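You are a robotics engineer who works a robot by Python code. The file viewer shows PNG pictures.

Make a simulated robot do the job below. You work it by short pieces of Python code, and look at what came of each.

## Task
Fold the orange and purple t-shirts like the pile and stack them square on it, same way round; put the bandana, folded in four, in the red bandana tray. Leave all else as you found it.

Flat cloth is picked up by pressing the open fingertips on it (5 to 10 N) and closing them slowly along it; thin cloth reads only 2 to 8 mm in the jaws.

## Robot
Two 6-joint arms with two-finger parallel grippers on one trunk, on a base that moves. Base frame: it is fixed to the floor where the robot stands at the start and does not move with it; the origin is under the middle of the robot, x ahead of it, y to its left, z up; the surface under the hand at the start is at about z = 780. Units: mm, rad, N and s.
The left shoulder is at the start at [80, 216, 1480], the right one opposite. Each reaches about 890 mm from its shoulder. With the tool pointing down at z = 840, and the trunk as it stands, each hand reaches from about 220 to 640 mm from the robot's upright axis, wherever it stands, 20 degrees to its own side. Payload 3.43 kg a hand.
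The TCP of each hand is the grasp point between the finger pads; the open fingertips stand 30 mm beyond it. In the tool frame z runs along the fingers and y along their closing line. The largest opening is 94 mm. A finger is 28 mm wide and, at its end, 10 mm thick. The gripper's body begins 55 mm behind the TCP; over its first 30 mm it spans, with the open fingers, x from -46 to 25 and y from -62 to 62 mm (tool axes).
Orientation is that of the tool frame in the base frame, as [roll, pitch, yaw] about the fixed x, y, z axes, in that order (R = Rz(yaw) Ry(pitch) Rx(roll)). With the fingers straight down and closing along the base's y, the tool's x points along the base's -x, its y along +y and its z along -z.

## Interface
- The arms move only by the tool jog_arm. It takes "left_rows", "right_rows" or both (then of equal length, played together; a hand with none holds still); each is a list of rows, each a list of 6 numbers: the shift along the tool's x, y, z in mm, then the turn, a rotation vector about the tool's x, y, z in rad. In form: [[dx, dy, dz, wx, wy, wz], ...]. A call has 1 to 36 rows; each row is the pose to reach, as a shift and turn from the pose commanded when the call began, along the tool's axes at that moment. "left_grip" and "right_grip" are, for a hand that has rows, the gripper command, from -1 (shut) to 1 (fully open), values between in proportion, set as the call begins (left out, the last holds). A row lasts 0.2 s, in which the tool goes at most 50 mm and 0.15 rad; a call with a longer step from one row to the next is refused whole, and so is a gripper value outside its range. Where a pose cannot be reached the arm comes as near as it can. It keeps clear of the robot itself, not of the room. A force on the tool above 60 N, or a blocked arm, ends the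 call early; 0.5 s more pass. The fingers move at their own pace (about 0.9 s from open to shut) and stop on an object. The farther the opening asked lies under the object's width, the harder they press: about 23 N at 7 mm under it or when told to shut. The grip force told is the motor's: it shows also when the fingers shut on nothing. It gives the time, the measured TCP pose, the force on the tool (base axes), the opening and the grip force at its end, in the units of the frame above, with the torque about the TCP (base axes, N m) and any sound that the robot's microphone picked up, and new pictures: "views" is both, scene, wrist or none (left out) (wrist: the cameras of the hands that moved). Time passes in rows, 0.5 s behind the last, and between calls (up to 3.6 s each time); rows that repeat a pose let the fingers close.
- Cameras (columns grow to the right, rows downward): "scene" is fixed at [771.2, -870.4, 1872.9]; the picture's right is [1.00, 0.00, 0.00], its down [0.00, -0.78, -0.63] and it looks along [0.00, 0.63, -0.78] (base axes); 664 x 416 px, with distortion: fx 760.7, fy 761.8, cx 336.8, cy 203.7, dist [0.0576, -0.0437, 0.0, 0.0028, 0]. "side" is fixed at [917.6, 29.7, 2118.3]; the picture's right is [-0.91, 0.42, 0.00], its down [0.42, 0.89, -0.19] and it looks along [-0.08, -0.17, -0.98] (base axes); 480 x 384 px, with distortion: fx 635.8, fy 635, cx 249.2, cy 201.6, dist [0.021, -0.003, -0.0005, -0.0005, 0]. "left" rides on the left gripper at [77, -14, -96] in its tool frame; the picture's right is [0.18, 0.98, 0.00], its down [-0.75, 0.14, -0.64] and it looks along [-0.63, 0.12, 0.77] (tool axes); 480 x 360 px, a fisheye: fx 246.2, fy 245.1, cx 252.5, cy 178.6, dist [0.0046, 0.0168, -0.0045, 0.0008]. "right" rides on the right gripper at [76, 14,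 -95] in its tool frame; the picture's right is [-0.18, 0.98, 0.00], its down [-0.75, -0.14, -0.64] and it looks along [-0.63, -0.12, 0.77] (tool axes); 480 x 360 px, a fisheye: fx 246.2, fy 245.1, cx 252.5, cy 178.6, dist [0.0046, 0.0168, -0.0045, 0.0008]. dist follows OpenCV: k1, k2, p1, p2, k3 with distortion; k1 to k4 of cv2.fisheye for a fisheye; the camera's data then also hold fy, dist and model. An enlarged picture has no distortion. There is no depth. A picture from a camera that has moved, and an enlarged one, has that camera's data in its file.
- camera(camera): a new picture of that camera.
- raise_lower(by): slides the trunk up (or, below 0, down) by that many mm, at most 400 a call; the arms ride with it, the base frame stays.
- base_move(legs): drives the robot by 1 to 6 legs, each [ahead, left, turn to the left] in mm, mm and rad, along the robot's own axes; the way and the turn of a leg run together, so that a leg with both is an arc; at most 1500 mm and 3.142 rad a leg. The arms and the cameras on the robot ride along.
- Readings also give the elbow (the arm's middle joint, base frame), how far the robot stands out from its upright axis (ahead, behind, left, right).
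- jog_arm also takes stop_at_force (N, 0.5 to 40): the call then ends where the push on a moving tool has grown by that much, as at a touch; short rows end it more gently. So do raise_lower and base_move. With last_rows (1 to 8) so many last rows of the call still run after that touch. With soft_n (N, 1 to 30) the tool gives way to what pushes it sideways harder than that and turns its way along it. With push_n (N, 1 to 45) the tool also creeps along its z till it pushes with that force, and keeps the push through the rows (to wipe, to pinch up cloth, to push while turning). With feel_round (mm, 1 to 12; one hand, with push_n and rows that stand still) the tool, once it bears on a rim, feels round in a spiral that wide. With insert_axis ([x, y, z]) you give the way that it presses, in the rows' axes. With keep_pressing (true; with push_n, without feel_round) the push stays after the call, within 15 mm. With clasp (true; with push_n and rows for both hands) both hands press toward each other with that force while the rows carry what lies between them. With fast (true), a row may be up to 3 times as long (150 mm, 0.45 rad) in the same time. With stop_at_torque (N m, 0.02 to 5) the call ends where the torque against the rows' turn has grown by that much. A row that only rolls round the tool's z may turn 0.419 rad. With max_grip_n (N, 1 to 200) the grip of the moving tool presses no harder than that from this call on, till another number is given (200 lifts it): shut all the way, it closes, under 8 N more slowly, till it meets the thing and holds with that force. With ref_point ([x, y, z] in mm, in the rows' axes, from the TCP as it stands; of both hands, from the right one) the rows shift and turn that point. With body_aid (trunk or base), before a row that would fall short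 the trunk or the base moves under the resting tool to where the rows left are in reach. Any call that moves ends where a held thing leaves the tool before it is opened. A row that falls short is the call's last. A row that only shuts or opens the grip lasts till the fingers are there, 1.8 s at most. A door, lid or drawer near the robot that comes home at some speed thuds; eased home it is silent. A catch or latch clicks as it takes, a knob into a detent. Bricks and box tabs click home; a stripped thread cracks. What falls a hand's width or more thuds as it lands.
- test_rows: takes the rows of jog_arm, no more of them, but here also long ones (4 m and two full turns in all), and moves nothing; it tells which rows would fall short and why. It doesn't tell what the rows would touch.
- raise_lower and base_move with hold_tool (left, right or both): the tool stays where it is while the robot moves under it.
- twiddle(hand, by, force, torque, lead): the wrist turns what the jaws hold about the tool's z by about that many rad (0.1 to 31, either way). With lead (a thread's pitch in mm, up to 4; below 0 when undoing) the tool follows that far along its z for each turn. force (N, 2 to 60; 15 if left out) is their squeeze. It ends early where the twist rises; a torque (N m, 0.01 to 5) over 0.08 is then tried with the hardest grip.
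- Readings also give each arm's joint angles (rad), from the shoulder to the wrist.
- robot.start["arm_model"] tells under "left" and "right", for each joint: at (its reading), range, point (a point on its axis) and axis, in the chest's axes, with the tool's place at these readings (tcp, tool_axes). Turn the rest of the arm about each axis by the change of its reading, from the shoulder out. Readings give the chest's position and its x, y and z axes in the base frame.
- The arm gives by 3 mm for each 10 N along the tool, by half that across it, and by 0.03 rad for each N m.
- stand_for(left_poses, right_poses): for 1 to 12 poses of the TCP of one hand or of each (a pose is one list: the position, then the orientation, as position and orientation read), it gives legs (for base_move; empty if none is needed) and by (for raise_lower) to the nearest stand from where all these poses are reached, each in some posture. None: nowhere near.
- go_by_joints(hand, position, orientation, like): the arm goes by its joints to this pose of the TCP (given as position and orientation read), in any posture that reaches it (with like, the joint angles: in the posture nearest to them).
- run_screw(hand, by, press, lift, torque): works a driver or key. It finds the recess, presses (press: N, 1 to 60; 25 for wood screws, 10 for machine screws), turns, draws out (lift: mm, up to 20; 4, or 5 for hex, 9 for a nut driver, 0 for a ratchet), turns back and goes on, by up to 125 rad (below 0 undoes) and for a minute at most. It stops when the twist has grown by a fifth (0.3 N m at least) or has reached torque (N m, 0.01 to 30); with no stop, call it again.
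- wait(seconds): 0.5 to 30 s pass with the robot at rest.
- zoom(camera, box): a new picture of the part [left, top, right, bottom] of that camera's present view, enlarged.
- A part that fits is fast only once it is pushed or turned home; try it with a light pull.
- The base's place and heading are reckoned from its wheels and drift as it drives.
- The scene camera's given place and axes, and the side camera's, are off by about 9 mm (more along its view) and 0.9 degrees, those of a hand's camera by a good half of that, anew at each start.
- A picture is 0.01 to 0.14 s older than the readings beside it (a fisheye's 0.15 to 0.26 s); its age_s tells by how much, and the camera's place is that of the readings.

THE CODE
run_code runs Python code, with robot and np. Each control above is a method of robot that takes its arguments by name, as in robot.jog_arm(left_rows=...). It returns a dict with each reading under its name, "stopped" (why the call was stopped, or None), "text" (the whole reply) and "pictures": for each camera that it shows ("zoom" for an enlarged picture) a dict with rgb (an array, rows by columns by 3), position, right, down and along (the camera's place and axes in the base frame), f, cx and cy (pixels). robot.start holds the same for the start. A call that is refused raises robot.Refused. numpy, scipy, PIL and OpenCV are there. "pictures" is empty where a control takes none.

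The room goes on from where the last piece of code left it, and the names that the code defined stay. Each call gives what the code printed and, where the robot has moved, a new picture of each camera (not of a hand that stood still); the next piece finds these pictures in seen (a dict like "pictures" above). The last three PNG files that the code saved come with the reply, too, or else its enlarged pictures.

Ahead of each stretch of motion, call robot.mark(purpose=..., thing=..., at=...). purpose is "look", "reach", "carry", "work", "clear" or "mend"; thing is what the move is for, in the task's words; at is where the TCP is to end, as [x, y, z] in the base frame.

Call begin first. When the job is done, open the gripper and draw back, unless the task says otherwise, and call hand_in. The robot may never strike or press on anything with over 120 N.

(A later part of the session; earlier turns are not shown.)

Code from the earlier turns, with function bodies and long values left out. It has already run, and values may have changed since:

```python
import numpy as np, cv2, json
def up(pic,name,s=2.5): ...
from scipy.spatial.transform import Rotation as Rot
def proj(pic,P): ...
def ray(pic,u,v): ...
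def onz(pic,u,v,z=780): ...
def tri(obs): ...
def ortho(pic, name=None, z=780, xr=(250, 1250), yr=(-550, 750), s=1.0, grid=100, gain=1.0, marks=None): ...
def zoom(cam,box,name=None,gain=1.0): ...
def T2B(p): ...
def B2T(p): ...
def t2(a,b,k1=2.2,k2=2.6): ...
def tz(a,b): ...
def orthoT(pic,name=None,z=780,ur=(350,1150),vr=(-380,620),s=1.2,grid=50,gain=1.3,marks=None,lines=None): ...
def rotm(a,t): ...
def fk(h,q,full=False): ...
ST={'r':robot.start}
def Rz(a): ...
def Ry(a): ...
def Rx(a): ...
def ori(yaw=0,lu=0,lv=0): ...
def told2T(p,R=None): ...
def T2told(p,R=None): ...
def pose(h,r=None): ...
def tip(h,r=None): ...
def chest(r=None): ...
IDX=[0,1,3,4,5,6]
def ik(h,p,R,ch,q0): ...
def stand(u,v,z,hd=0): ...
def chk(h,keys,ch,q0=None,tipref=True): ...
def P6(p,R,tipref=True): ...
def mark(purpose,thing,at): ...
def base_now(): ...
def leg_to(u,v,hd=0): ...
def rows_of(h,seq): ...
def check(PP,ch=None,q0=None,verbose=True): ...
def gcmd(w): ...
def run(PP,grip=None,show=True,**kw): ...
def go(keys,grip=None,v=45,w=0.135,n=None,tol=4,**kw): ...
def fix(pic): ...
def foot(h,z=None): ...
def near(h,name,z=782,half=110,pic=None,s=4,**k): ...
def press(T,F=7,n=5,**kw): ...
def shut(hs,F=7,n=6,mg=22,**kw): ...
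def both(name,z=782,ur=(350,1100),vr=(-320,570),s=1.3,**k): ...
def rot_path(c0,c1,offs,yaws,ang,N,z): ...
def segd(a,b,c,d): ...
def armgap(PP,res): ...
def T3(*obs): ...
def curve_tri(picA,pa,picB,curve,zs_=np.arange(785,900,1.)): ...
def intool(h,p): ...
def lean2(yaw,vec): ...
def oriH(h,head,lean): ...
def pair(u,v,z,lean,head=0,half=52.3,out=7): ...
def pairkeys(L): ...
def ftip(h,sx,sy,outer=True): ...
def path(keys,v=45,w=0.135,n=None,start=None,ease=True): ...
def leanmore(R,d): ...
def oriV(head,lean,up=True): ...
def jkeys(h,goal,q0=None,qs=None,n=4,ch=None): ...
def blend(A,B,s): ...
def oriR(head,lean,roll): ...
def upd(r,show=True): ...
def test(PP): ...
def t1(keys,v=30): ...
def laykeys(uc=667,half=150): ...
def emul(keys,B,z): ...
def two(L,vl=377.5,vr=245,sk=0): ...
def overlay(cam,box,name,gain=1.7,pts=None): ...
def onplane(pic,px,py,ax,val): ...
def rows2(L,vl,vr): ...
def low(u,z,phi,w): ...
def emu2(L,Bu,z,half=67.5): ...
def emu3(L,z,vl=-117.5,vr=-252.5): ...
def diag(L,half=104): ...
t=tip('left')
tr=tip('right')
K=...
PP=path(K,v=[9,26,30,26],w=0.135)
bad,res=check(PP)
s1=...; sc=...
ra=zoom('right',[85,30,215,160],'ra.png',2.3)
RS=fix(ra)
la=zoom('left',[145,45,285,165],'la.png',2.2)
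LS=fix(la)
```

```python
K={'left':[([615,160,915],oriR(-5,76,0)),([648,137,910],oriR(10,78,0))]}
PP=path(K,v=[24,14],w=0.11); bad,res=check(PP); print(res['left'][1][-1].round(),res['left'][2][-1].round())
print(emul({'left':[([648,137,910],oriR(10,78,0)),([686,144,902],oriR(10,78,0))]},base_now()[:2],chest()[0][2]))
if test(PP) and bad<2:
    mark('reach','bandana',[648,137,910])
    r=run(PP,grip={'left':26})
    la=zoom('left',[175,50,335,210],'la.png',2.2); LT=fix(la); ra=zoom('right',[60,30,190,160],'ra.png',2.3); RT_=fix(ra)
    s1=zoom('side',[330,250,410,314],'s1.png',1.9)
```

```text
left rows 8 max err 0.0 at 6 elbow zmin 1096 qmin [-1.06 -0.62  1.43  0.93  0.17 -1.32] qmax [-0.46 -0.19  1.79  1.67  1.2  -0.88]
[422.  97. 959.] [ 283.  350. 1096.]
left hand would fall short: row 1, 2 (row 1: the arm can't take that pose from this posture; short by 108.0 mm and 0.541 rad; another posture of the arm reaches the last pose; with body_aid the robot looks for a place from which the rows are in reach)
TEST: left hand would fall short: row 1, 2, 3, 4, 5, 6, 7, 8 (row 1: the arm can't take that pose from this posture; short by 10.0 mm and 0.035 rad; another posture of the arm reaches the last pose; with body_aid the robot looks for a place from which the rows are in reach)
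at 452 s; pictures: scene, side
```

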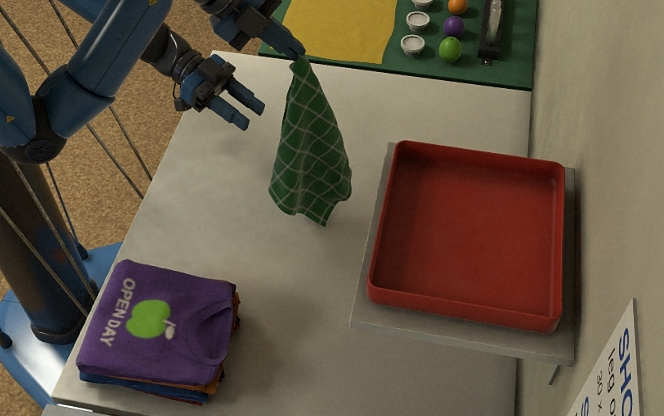

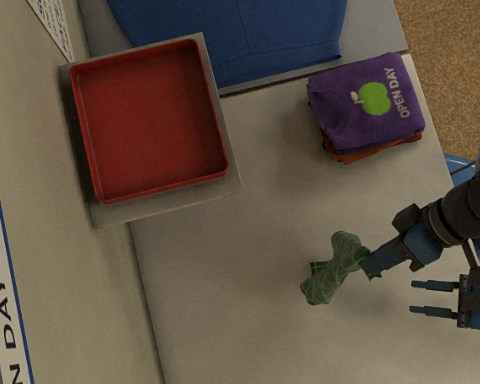

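```python
print(ST['r']['left_joint angles'],[j['range'] for j in robot.start['arm_model']['left']['joints']] if 'joints' in robot.start['arm_model']['left'] else robot.start['arm_model']['left'].keys())
for hdg,ln in [(10,60),(5,62),(5,68),(0,66),(10,52)]:
    d=oriR(hdg,ln,0)[:,2]; T=np.array([685,144,902.])
    K={'left':[([598,205,918],oriR(-20,ln-6,0)),([622,165,925],oriR(hdg-10,ln-4,0)),(T-38*d,oriR(hdg,ln,0)),(T,oriR(hdg,ln,0))]}
    PP=path(K,v=24,w=0.11); print(hdg,ln); bad,res=check(PP); test(PP)
```

```text
[-0.248, -0.642, 0.0, 1.803, -0.92, 0.148, 0.878] dict_keys(['at', 'range', 'point', 'axis', 'slides', 'tcp', 'tool_axes'])
10 60
left rows 11 max err 120.6 at 8 elbow zmin 1105 qmin [-0.33 -0.65  1.66 -2.86  0.11  1.72] qmax [-0.26 -0.34  2.01 -1.75  0.47  3.  ]
TEST: left hand would fall short: row 2, 3, 4, 5, 6, 7, 8, 9, 10, 11 (row 2: the arm can't take that pose from this posture; short by 6.0 mm and 0.122 rad; another posture of the arm reaches the last pose; with body_aid the robot looks for a place from which the rows are in reach)
5 62
left rows 10 max err 103.7 at 7 elbow zmin 1106 qmin [-0.34 -0.65  1.66 -2.86  0.11  1.69] qmax [-0.26 -0.34  1.99 -1.73  0.4   3.  ]
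TEST: left hand would fall short: row 2, 3, 4, 5, 6, 7, 8, 9, 10 (row 2: the arm can't take that pose from this posture; short by 6.0 mm and 0.122 rad; another posture of the arm reaches the last pose; with body_aid the robot looks for a place from which the rows are in reach)
5 68
left rows 9 max err 102.2 at 6 elbow zmin 1097 qmin [-0.89 -0.65  1.56 -2.86 -0.96  1.56] qmax [-0.28 -0.21  1.93 -1.25  0.22  3.  ]
TEST: left hand would fall short: row 2 (row 2: the arm can't take that pose from this posture; short by 12.0 mm and 0.122 rad; another posture of the arm reaches the last pose; with body_aid the robot looks for a place from which the rows are in reach)
0 66
left rows 9 max err 86.0 at 6 elbow zmin 1106 qmin [-0.37 -0.65  1.62 -2.86  0.07  1.7 ] qmax [-0.27 -0.34  1.95 -1.73  0.29  3.  ]
TEST: left hand would fall short: row 2, 3, 4, 5 (row 2: the arm can't take that pose from this posture; short by 8.0 mm and 0.122 rad; another posture of the arm reaches the last pose; with body_aid the robot looks for a place from which the rows are in reach)
10 52
left rows 13 max err 122.1 at 10 elbow zmin 1104 qmin [-0.28 -0.65  1.74 -2.86  0.12  1.65] qmax [-0.21 -0.33  2.07 -1.69  0.7   3.  ]
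TEST: left hand would fall short: row 2, 3, 4, 5, 6, 7, 8, 9, 10, 11, 12, 13 (row 2: the arm can't take that pose from this posture; short by 5.0 mm and 0.122 rad; another posture of the arm reaches the last pose; with body_aid the robot looks for a place from which the rows are in reach)
at 452 s; pictures: scene, side
```

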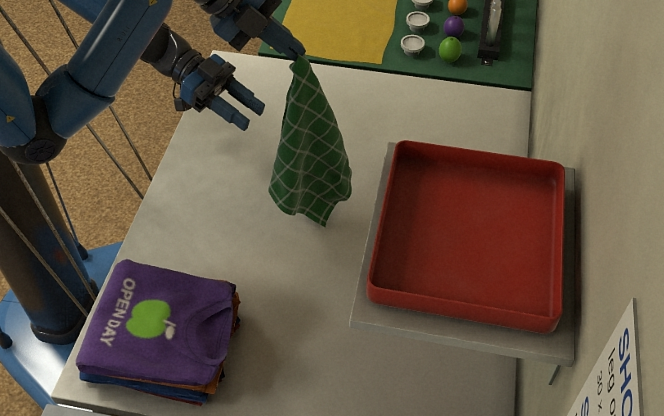

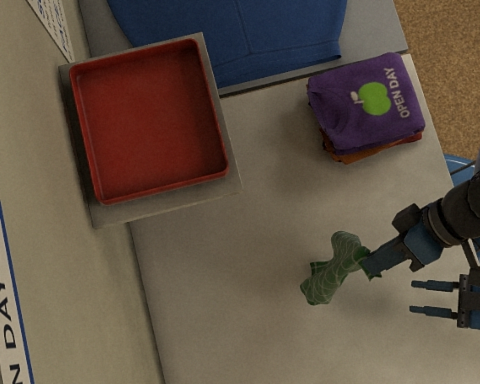

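```python
def jpath(h,p,R,seed,n):
    ch=chest(); q0=np.array(ST['r'][h+'_joint angles']); q0,_,_=ik(h,*pose(h),ch,q0) if False else (q0,0,0)
    q1,e,_=ik(h,np.array(p)-30*R[:,2],R,ch,seed); out=[]
    P0,R0_=fk(h,q0); P0=ch[1]@P0+ch[0]; R0_=ch[1]@R0_; dp=pose(h)[0]-P0; dR=Rot.from_matrix(pose(h)[1]@R0_.T)
    for i in range(1,n+1):
        s=i/n; s=s*s*(3-2*s)*0.5+0.5*s
        P,Rt=fk(h,q0+(q1-q0)*s); out.append((ch[1]@P+ch[0]+dp*(1-s),Rot.from_rotvec(dR.as_rotvec()*(1-s)).as_matrix()@ch[1]@Rt))
    return out,q1,e
hdg,ln=8,64
Rg=oriR(hdg,ln,0); Tg=np.array([685,144,902.]); pre=Tg-40*Rg[:,2]
seq,q1,e=jpath('left',pre,Rg,[-0.8,-0.4,0,1.7,-1.0,-0.8,1.3],9); print(q1.round(2),e)
print(np.array([p+30*R[:,2] for p,R in seq]).round())
PP={'left':seq}; ok=test(PP)
print(test({'left':seq+[(Tg-30*Rg[:,2],Rg)]}))
```

```text
[-0.97 -0.25  0.    1.69 -1.13 -1.11  1.49] 3.877334437943074e-06
[[600. 214. 905.]
 [612. 210. 896.]
 [626. 204. 889.]
 [639. 195. 886.]
 [648. 184. 888.]
 [654. 171. 894.]
 [655. 159. 903.]
 [653. 147. 912.]
 [649. 139. 920.]]
TEST: every row is in reach
TEST: every row is in reach
True
at 452 s; pictures: scene, side
```

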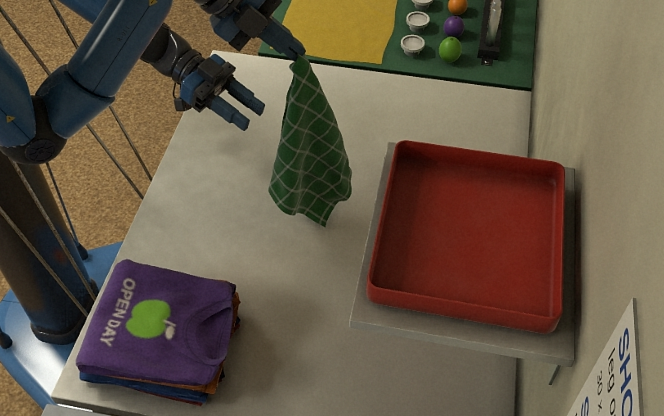

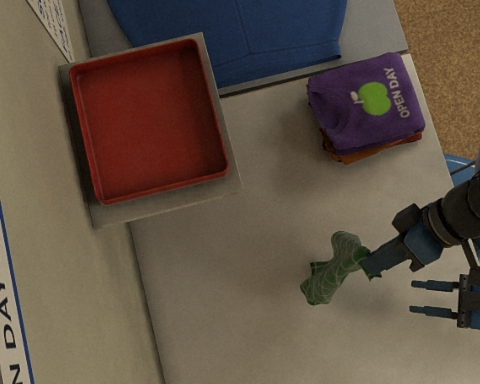

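```python
pre=Tg-54*Rg[:,2]
seq,q1,e=jpath('left',pre,Rg,q1,9); print(np.array([p+30*R[:,2] for p,R in seq]).round().tolist())
PP={'left':seq}
if test(PP):
    mark('reach','bandana',list(pre.round()))
    r=run(PP,grip={'left':26})
    la=zoom('left',[175,60,335,220],'la.png',2.2); LT=fix(la); ra=zoom('right',[60,30,190,160],'ra.png',2.3); RU=fix(ra)
    s1=zoom('side',[330,240,430,320],'s1.png',1.9)
```

```text
[[600.0, 214.0, 905.0], [611.0, 209.0, 897.0], [624.0, 202.0, 891.0], [635.0, 193.0, 889.0], [643.0, 182.0, 892.0], [647.0, 169.0, 899.0], [646.0, 157.0, 908.0], [642.0, 145.0, 918.0], [637.0, 137.0, 926.0]]
TEST: every row is in reach
NOTE ["left joints allow a turn about the tool's z of: [4.363, -1.396]", 'stops so far: 1']
t=454.0 stop=None
 left tip [636.2 136.  925.7] z-axis [ 0.89  0.13 -0.44] y-axis [-0.14  0.99 -0.  ] F [ 2.5 -4.  -1.2] w 25.9 gf 0.1
 right tip [ 694.7  150.4 1130.2] z-axis [ 0.66  0.16 -0.73] y-axis [0.6  0.47 0.65] F [ 1.4  0.3 -0.1] w 2.2 gf 22.8
at 454 s; pictures: scene, left, side, la.png, ra.png, s1.png
```

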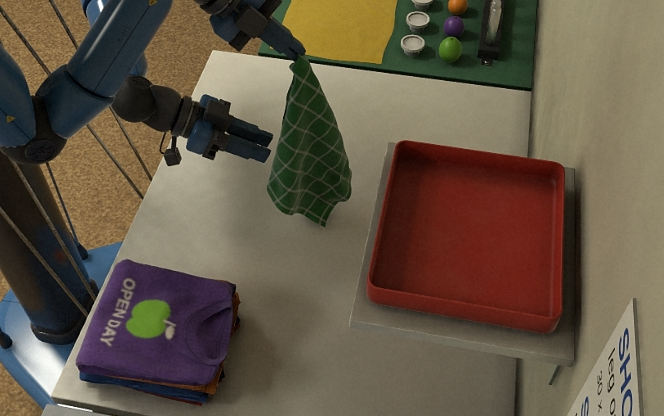

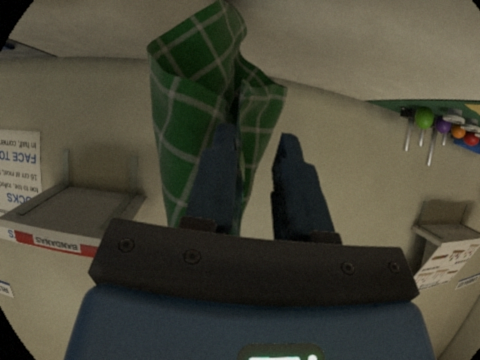

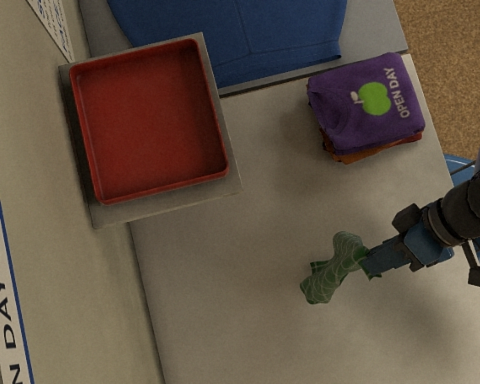

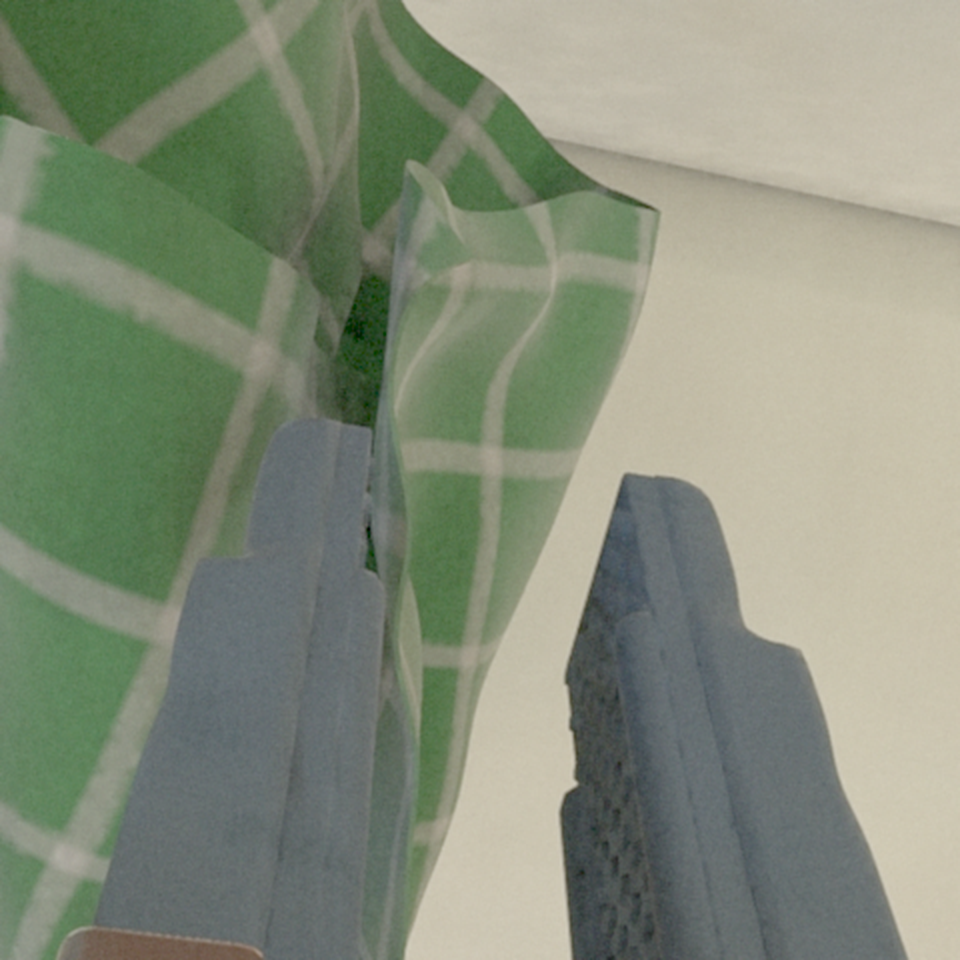

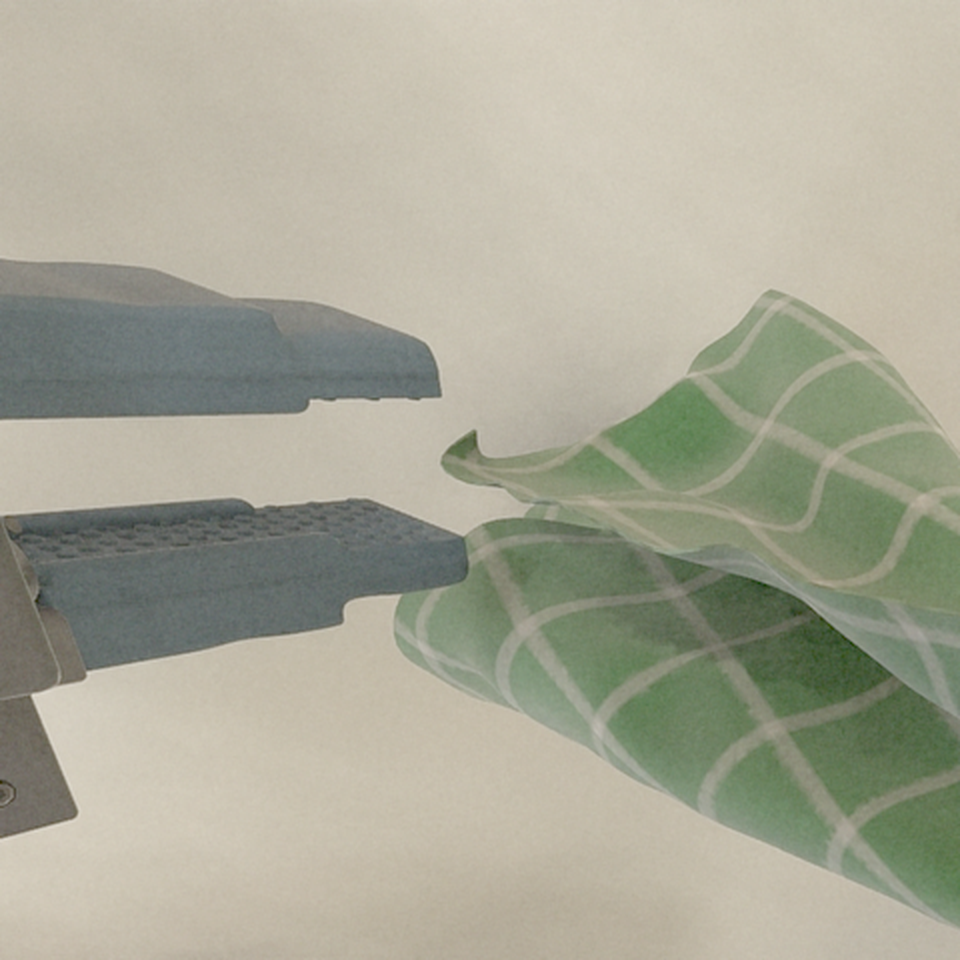

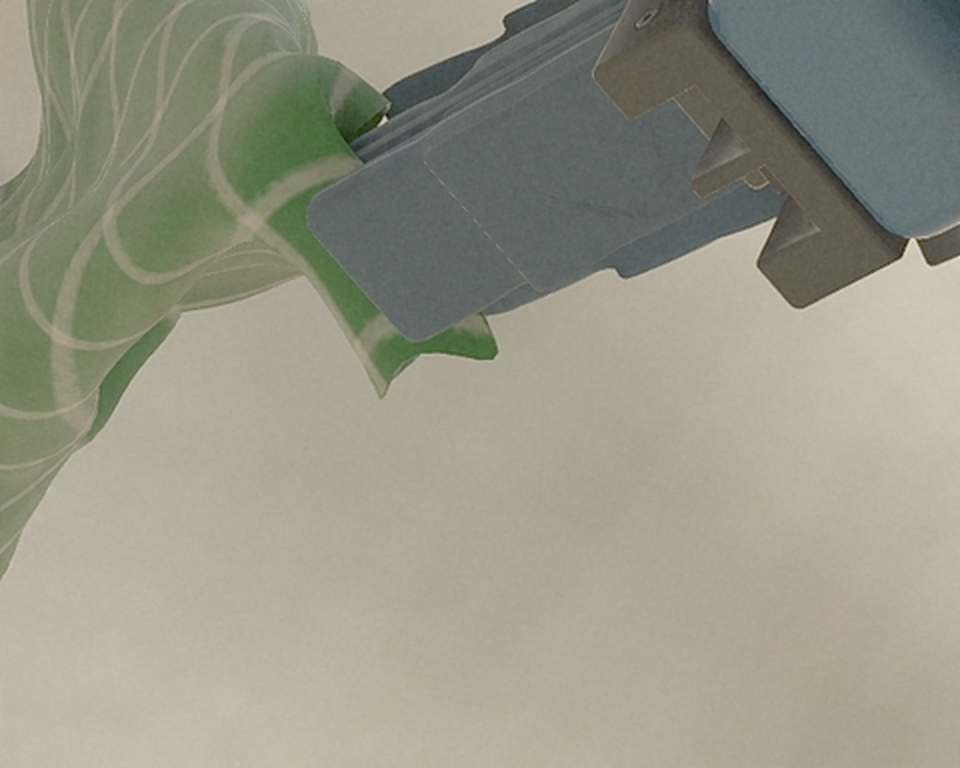

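```python
for nm,a,b in [('knee',(385,490),(398,255)),('A low',(455,370),(412,160)),('AD cross1',(562,455),(462,275)),('AD cross2',(727,455),(553,275))]:
    print(nm,T3((LS,*a),(LT,*b)))
d=Rg[:,2]; T2=np.array([684.5,140,903.])
K={'left':[(T2-34*d,Rg),(T2,Rg)]}
PP=path(K,v=[12,12]); check(PP)
if test(PP):
    mark('reach','bandana',list(T2))
    r=run(PP)
    la=zoom('left',[175,60,335,220],'la.png',2.2); ra=zoom('right',[70,30,200,160],'ra.png',2.3)
```

```text
knee (array([661., 128., 897.]), array([1.9, 1.9]))
A low (array([677., 130., 881.]), array([1., 1.]))
AD cross1 (array([694., 143., 892.]), array([1.6, 1.6]))
AD cross2 (array([719., 164., 887.]), array([1.4, 1.4]))
left rows 6 max err 0.0 at 2 elbow zmin 1096 qmin [-1.   -0.26  1.58 -1.14 -1.14  1.48] qmax [-0.86 -0.18  1.71 -1.13 -1.    1.49]
TEST: every row is in reach
NOTE ["left joints allow a turn about the tool's z of: [4.363, -1.396]", 'stops so far: 1']
t=455.6 stop=None
 left tip [685.4 140.4 903.2] z-axis [ 0.89  0.12 -0.44] y-axis [-0.14  0.99 -0.  ] F [ 1.9 -4.1  0.7] w 25.9 gf 0.1
 right tip [ 694.7  150.7 1130.2] z-axis [ 0.66  0.16 -0.73] y-axis [0.6  0.47 0.65] F [1.2 0.5 0.1] w 2.2 gf 23.3
at 456 s; pictures: scene, left, side, la.png, ra.png
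```

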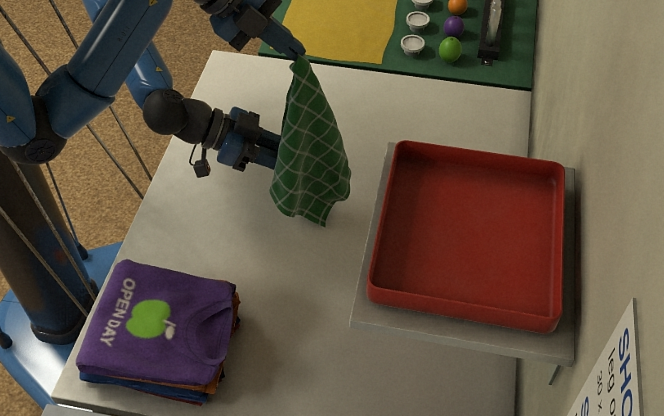

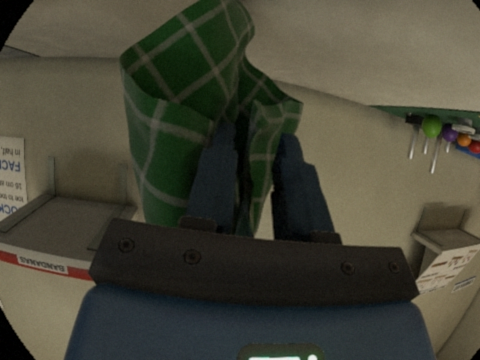

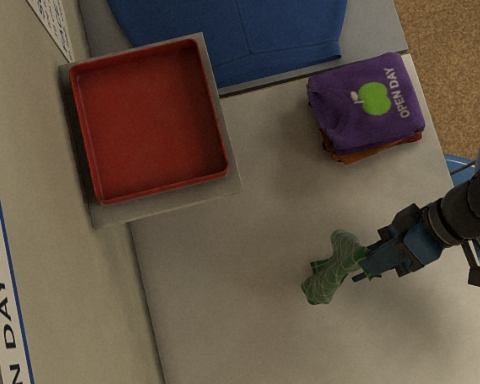

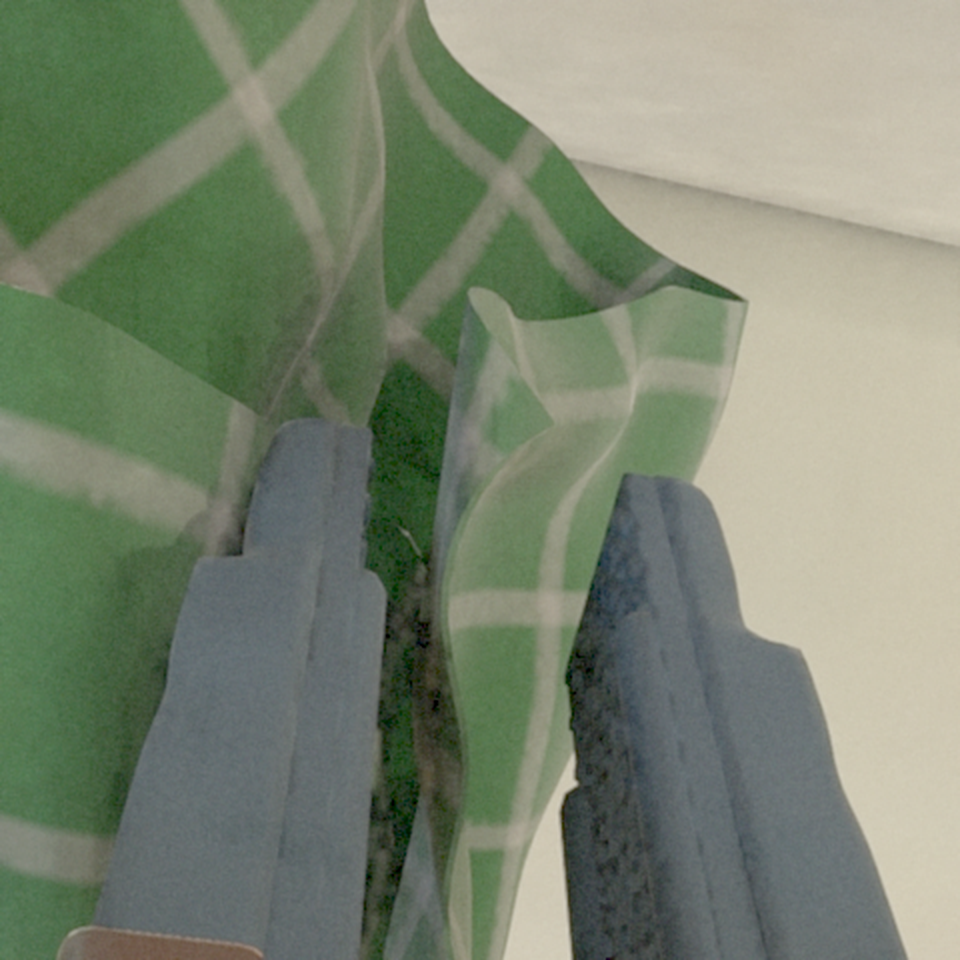

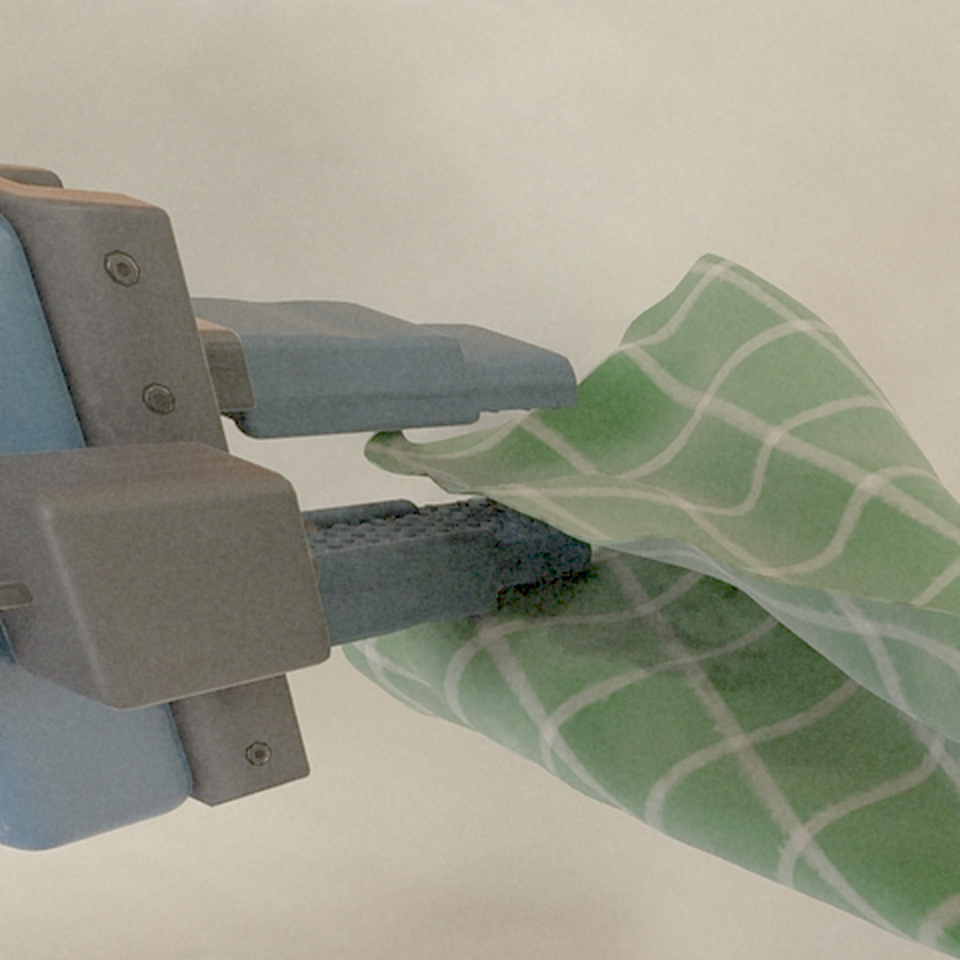

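```python
r=upd(robot.jog_arm(left_rows=[[0]*6]*3,left_grip=-1))
la=zoom('left',[195,70,315,190],'la.png',2.3); ra=zoom('right',[70,30,200,160],'ra.png',2.3)
```

```text
NOTE ["left joints allow a turn about the tool's z of: [4.363, -1.396]", 'stops so far: 1']
t=456.9 stop=None
 left tip [685.4 140.5 902.9] z-axis [ 0.89  0.12 -0.44] y-axis [-0.14  0.99 -0.  ] F [ 1.7 -4.4  0.8] w 6.5 gf 22.9
 right tip [ 694.7  150.7 1130.2] z-axis [ 0.66  0.16 -0.73] y-axis [0.6  0.47 0.65] F [1.3 0.3 0. ] w 2.2 gf 23.1
at 459 s; pictures: scene, left, side, la.png, ra.png
```

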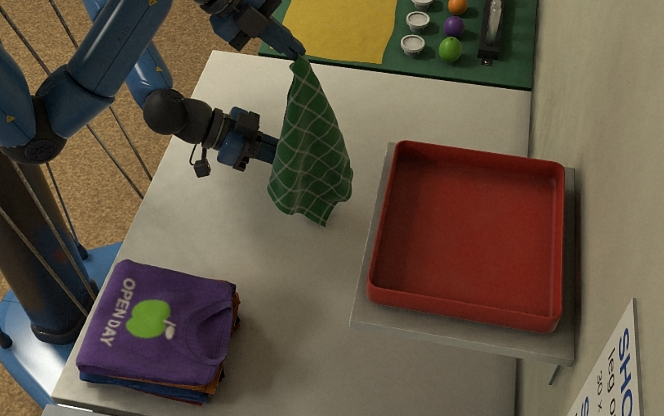

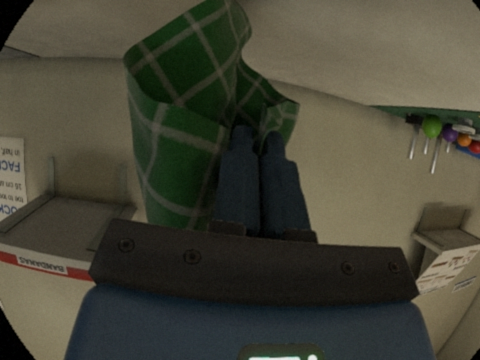

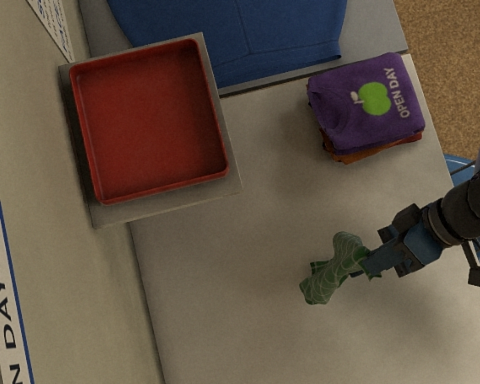

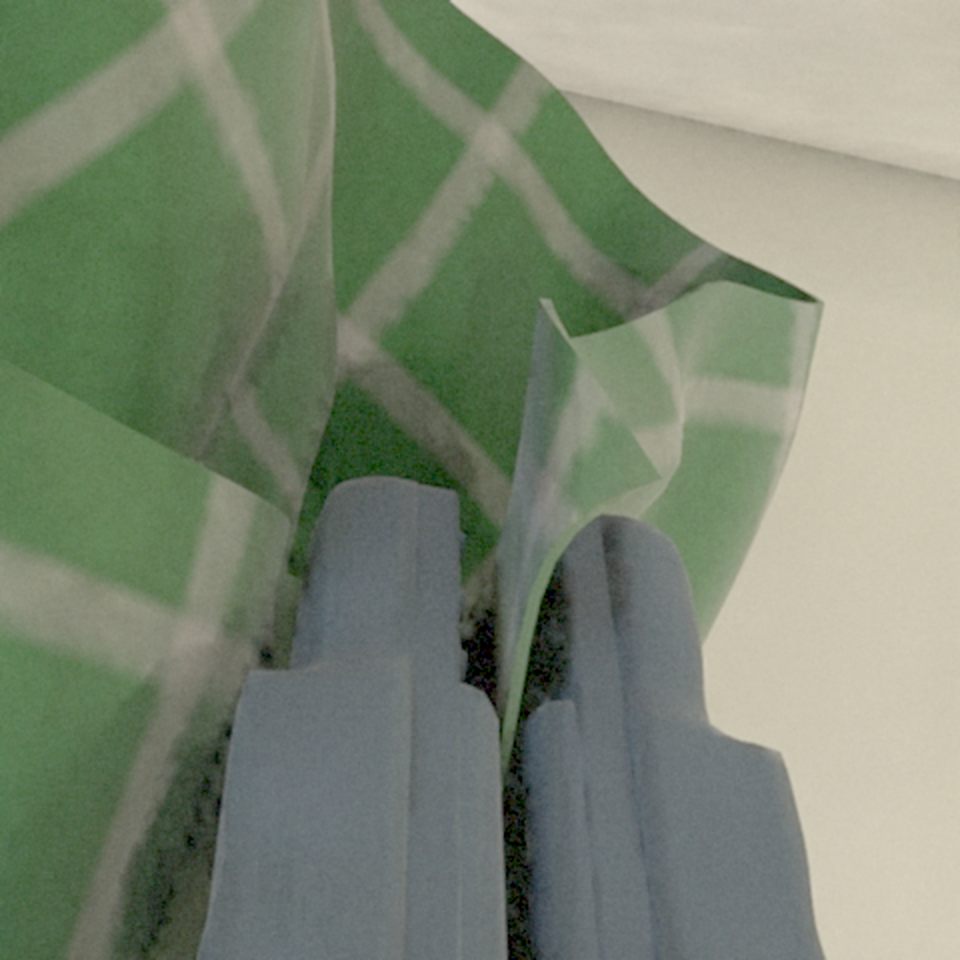

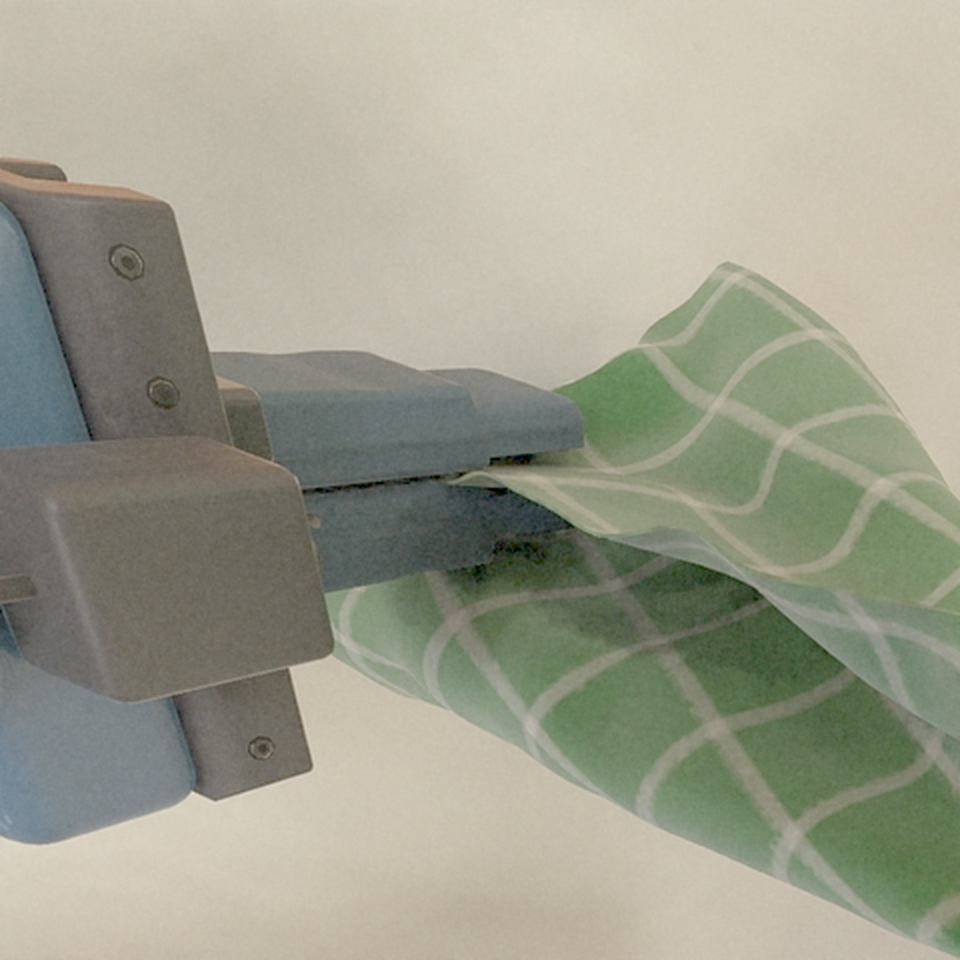

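```python
def frameA(hd_ab,el,ang=110,bend=0):
    "left tool from the A->B direction (heading, elevation)"
    h,e=np.radians(hd_ab),np.radians(el); a=np.array([np.cos(e)*np.cos(h),np.cos(e)*np.sin(h),np.sin(e)]); m=np.array([-np.sin(h),np.cos(h),0]); w=np.cross(m,a)
    z=np.cos(np.radians(ang))*a+np.sin(np.radians(ang))*w; R=np.c_[np.cross(m,z),m,z]
    return Rot.from_rotvec(a*np.radians(bend)).as_matrix()@R,a
A0=tip('left'); B0=tip('right')
stages=[(-25,72,[700,185,925],112,0,ori(-55,-40,-12)),(-75,50,[715,225,965],108,-5,ori(-50,-36,-14)),(-130,24,[750,220,1020],106,-10,ori(-65,-32,-12)),(-180,0,[770,178,1058],112,-12,ori(-90,-27,-8))]
K={'left':[],'right':[]}
for h_,e_,pa,ang,bend,Rr in stages:
    Rl,a=frameA(h_,e_,ang,bend); pa=np.array(pa,float); K['left'].append((pa,Rl)); K['right'].append((pa+222*a,Rr)); print(Rl[:,2].round(2),(pa+222*a).round())
PP=path(K,v=30,w=0.135); bad,res=check(PP)
print([round(np.linalg.norm((a[0]+30*a[1][:,2])-(b[0]+30*b[1][:,2]))) for a,b in zip(PP['left'],PP['right'])])
print(res['left'][0].round(2),res['right'][0].round(2)); test(PP)
```

```text
[ 0.69 -0.32 -0.64] [ 762.  156. 1136.]
[ 0.06 -0.53 -0.85] [ 752.   87. 1135.]
[-0.21  0.01 -0.98] [ 620.   65. 1110.]
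[ 0.37  0.19 -0.91] [ 548.  178. 1058.]
left rows 29 max err 41.2 at 20 elbow zmin 1095 qmin [-0.79 -0.32  1.48 -1.06 -2.01 -2.88] qmax [ 0.09  0.45  1.92  0.61 -0.62  1.35]
right rows 29 max err 0.0 at 27 elbow zmin 1095 qmin [-1.05 -0.15  2.06 -0.34 -1.86  1.27] qmax [-0.42  0.27  2.52 -0.02 -1.62  2.45]
min wrist dist 241, tcp dist 220
[227, 226, 226, 225, 222, 218, 216, 215, 217, 219, 222, 223, 220, 216, 211, 207, 206, 207, 211, 217, 223, 224, 222, 218, 216, 214, 215, 218, 222]
[-0.45  0.31  0.    1.85 -0.36 -1.87 -2.88] [-1.05 -0.03  0.    2.28 -0.34 -1.86  2.45]
TEST: left hand would fall short: row 16, 17, 18, 19, 20, 21, 22, 23, 24, 25, 26, 27, 28, 29 (row 16: joint 5 at its end (1 is at the shoulder); short by 5.0 mm and 0.07 rad; no clear posture reaches the last pose from here; it does with the base -71.0 mm ahead and -71.0 to the left; it does with the tool turned by [-0.471, 0.122, -0.192] rad about the base axes; with body_aid the robot looks for a plac
at 459 s; pictures: scene, side
```

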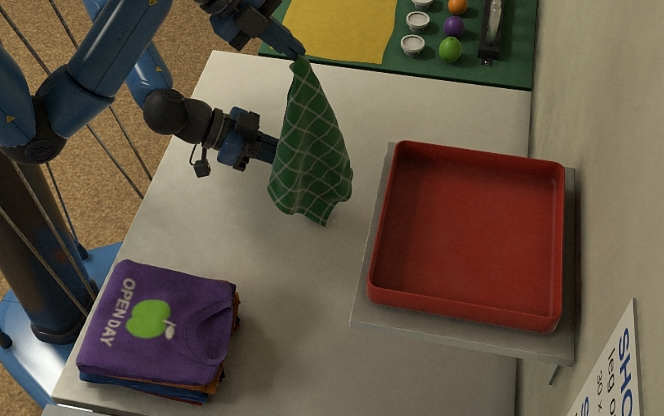

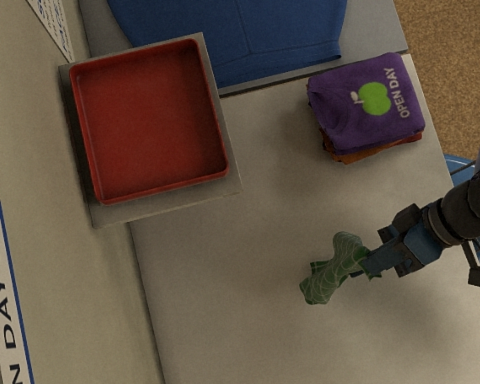

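```python
def scan(L,ch,h='left',seed=None):
    q=np.array(seed if seed is not None else [-0.45,0.31,0,1.85,-0.36,-1.87,-2.8])
    for p,R in L:
        q,e,pts=ik(h,np.array(p,float)-30*R[:,2],R,ch,q); print(np.round(p),'err %.1f'%e,q[IDX].round(2),'wr',pts[5].round())
for vb in (170,260):
  print('base v',vb)
  scan([([616,240,1058],frameA(-180,0,115,0)[0]),([616,240,1058],frameA(-180,0,115,15)[0]),([616,150,950],frameA(-180,0,110,-10)[0]),([616,55,900],frameA(-180,0,110,-15)[0]),([616,120,860],frameA(-180,0,110,15)[0]),([616,180,792],frameA(-180,0,110,35)[0]),([616,230,800],frameA(-180,0,110,40)[0])],stand(60,vb,1460))
```

```text
base v 170
[ 616  240 1058] err 0.0 [-0.37  0.24  1.94 -0.16 -1.77 -2.84] wr [ 517.  240. 1271.]
[ 616  240 1058] err 0.0 [-0.24  0.19  1.99  0.13 -1.69 -2.8 ] wr [ 517.  295. 1264.]
[616 150 950] err 0.0 [-0.61  0.36  1.43 -0.33 -1.59 -2.61] wr [ 536.  112. 1168.]
[616  55 900] err 0.0 [-0.78  0.63  0.81 -0.43 -1.38 -2.34] wr [ 536.   -2. 1113.]
[616 120 860] err 0.0 [-0.48  0.27  1.27  0.06 -1.11 -2.63] wr [ 536.  177. 1073.]
[616 180 792] err 18.7 [-0.24  0.2   1.07  0.53 -0.83 -3.  ] wr [530. 289. 985.]
[616 230 800] err 39.5 [-0.13  0.15  1.18  0.56 -0.93 -3.  ] wr [527. 336. 996.]
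base v 260
[ 616  240 1058] err 0.0 [-0.56  0.34  1.79 -0.23 -1.76 -2.67] wr [ 517.  240. 1271.]
[ 616  240 1058] err 0.0 [-0.45  0.27  1.88  0.03 -1.65 -2.63] wr [ 517.  295. 1264.]
[616 150 950] err 0.0 [-0.74  0.54  1.14 -0.36 -1.53 -2.44] wr [ 536.  112. 1168.]
[616  55 900] err 20.2 [-0.87  0.95  0.22 -0.47 -1.11 -2.13] wr [ 521.   20. 1121.]
[616 120 860] err 46.0 [-0.65  0.92  0.03 -0.02 -0.65 -2.43] wr [ 579.  144. 1059.]
[616 180 792] err 1.2 [-0.41  0.32  0.86  0.6  -0.68 -3.  ] wr [535. 306. 974.]
[616 230 800] err 18.5 [-0.3   0.22  1.04  0.63 -0.78 -3.  ] wr [530. 356. 983.]
at 459 s; pictures: none, as the robot has not moved
```

```python
for vb in (190,):
  scan([([616,240,1058],frameA(-175,0,115,8)[0]),([616,150,950],frameA(-175,0,110,-10)[0]),([616,55,900],frameA(-175,0,115,-8)[0]),([616,120,860],frameA(-175,0,110,15)[0]),([616,180,792],frameA(-170,0,106,30)[0]),([616,230,800],frameA(-165,0,106,32)[0])],stand(60,vb,1460))
  scan([([392,240,1058],ori(-90,-27,-8)),([392,150,950],ori(-90,-15,-8)),([392,55,900],ori(-90,-10,-5)),([392,120,860],ori(-90,-10,0)),([392,180,792],ori(-90,-8,8)),([392,230,820],ori(-90,-8,8))],stand(60,vb,1460),'right',[-1.05,-0.03,0,2.28,-0.34,-1.86,2.45])
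stages=[(-25,72,[700,180,920],112,5,ori(-55,-40,-12)),(-50,60,[712,205,942],110,12,ori(-52,-38,-13)),(-78,47,[722,220,966],108,20,ori(-52,-36,-14)),(-105,34,[737,220,995],108,24,ori(-57,-34,-13)),(-130,22,[752,208,1020],110,22,ori(-65,-32,-12)),(-155,10,[765,185,1043],113,15,ori(-76,-30,-10)),(-180,0,[770,158,1058],116,8,ori(-88,-28,-8))]
K={'left':[],'right':[]}
for h_,e_,pa,ang,bend,Rr in stages:
    Rl,a=frameA(h_,e_,ang,bend); pa=np.array(pa,float); K['left'].append((pa,Rl)); K['right'].append((pa+221*a,Rr))
PP=path(K,v=30,w=0.135); bad,res=check(PP)
print([round(np.linalg.norm((a[0]+30*a[1][:,2])-(b[0]+30*b[1][:,2]))) for a,b in zip(PP['left'],PP['right'])])
print(res['left'][0].round(2),res['right'][0].round(2)); test(PP)
print(np.array([p+30*R[:,2] for p,R in PP['right']]).round()[::3].tolist())
```

```text
[ 616  240 1058] err 0.0 [-0.37  0.24  1.95 -0.07 -1.73 -2.68] wr [ 515.  261. 1269.]
[616 150 950] err 0.0 [-0.65  0.42  1.34 -0.36 -1.6  -2.48] wr [ 539.  105. 1168.]
[616  55 900] err 0.0 [-0.8   0.59  0.89 -0.43 -1.31 -2.21] wr [ 520.   17. 1111.]
[616 120 860] err 0.0 [-0.54  0.3   1.23 -0.01 -1.09 -2.46] wr [ 531.  170. 1073.]
[616 180 792] err 0.0 [-0.31  0.23  1.04  0.42 -0.81 -2.8 ] wr [533. 280. 988.]
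[616 230 800] err 0.0 [-0.2   0.16  1.16  0.46 -0.84 -2.83] wr [523. 329. 992.]
[ 392  240 1058] err 0.0 [-1.01 -0.09  2.33 -0.33 -1.85  2.43] wr [ 286.  208. 1265.]
[392 150 950] err 0.0 [-0.64 -0.3   2.21 -0.04 -1.62  2.2 ] wr [ 331.  118. 1175.]
[392  55 900] err 0.0 [-0.28 -0.38  2.13  0.04 -1.56  1.85] wr [ 351.   35. 1131.]
[392 120 860] err 0.0 [-0.6  -0.28  1.93 -0.1  -1.51  2.17] wr [ 351.  120. 1091.]
[392 180 792] err 0.0 [-0.83 -0.07  1.52 -0.2  -1.46  2.42] wr [ 359.  213. 1022.]
[392 230 820] err 0.0 [-0.92  0.03  1.51 -0.2  -1.56  2.49] wr [ 359.  263. 1050.]
left rows 26 max err 0.0 at 19 elbow zmin 1095 qmin [-0.79 -0.31  1.65 -1.05 -1.84 -2.77] qmax [-0.04  0.25  1.97  0.36 -0.64  1.35]
right rows 26 max err 0.0 at 12 elbow zmin 1095 qmin [-1.02 -0.2   2.04 -0.34 -1.83  1.28] qmax [-0.36  0.28  2.53  0.01 -1.61  2.39]
min wrist dist 236, tcp dist 222
[227, 225, 224, 222, 220, 220, 221, 221, 221, 222, 220, 220, 221, 221, 220, 219, 220, 221, 222, 222, 222, 221, 220, 219, 220, 221]
[-0.34  0.22  0.    1.97 -0.03 -1.72 -2.77] [-1.02 -0.09  0.    2.33 -0.34 -1.83  2.39]
TEST: right hand would fall short: row 26 (row 26: the arm would meet the other arm; short by 6.0 mm and 0.017 rad; another posture of the arm reaches the last pose; with body_aid the robot looks for a place from which the rows are in reach)
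[[707.0, 151.0, 1130.0], [756.0, 151.0, 1130.0], [783.0, 124.0, 1133.0], [760.0, 79.0, 1129.0], [711.0, 47.0, 1122.0], [653.0, 45.0, 1111.0], [602.0, 58.0, 1097.0], [567.0, 95.0, 1080.0], [550.0, 146.0, 1062.0]]
at 459 s; pictures: scene, side
```

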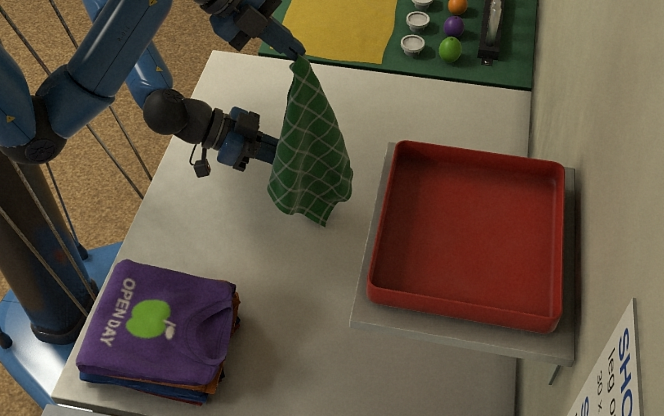

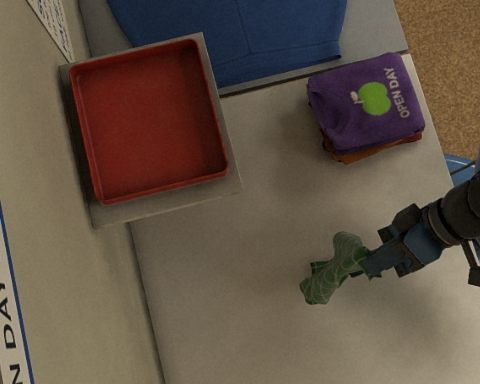

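```python
def dk(L,uA=616,uB=392):
    return {'left':[([uA,v,z],frameA(hd_,0,ang,b)[0]) for v,z,hd_,ang,b,lu,lv in L],'right':[([uB,v,z],ori(-88,lu,lv)) for v,z,hd_,ang,b,lu,lv in L]}
DL=[(240,1058,-178,116,16,-27,-15),(150,950,-178,112,12,-15,-17),(55,900,-178,112,12,-10,-14),(120,860,-175,110,20,-8,-8),(180,792,-170,106,30,-8,0),(230,815,-165,106,32,-8,0)]
print(emul(dk(DL),(60,190),1460))
stages[-1]=(-180,0,[770,158,1058],116,16,ori(-86,-27,-15)); stages[-2]=(-155,10,[765,185,1043],113,19,ori(-76,-30,-14))
K={'left':[],'right':[]}
for h_,e_,pa,ang,bend,Rr in stages:
    Rl,a=frameA(h_,e_,ang,bend); pa=np.array(pa,float); K['left'].append((pa,Rl)); K['right'].append((pa+221*a,Rr))
PP=path(K,v=30,w=0.135); bad,res=check(PP)
if test(PP) and bad<2:
    mark('work','bandana',[660,158,1058])
    r=run(PP)
    sc=zoom('scene',[150,50,400,260],'sc.png',1.8); s1=zoom('side',[250,200,470,340],'s1.png',1.9)
```

```text
every row is in reach
left rows 26 max err 0.0 at 19 elbow zmin 1095 qmin [-0.79 -0.31  1.65 -1.06 -1.81 -2.75] qmax [-0.04  0.23  1.99  0.36 -0.65  1.35]
right rows 26 max err 0.0 at 12 elbow zmin 1095 qmin [-0.95 -0.23  2.04 -0.3  -1.78  1.28] qmax [-0.36  0.28  2.54  0.01 -1.61  2.35]
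min wrist dist 252, tcp dist 222
TEST: every row is in reach
NOTE ["left joints allow a turn about the tool's z of: [0.175, -5.76]", "right joints allow a turn about the tool's z of: [0.524, -5.236]", 'stops so far: 1']
t=464.3 stop=None
 left tip [ 769.9  157.9 1057.5] z-axis [ 0.44 -0.25 -0.86] y-axis [ 0.   -0.96  0.28] F [-0.4 -1.8 -0.3] w 5.8 gf 23.1
 right tip [ 549.4  158.2 1057.5] z-axis [ 0.45  0.25 -0.86] y-axis [0.88 0.01 0.47] F [ 0.5 -0.5  0.3] w 2.2 gf 22.9
at 466 s; pictures: scene, right, left, side, sc.png, s1.png
```

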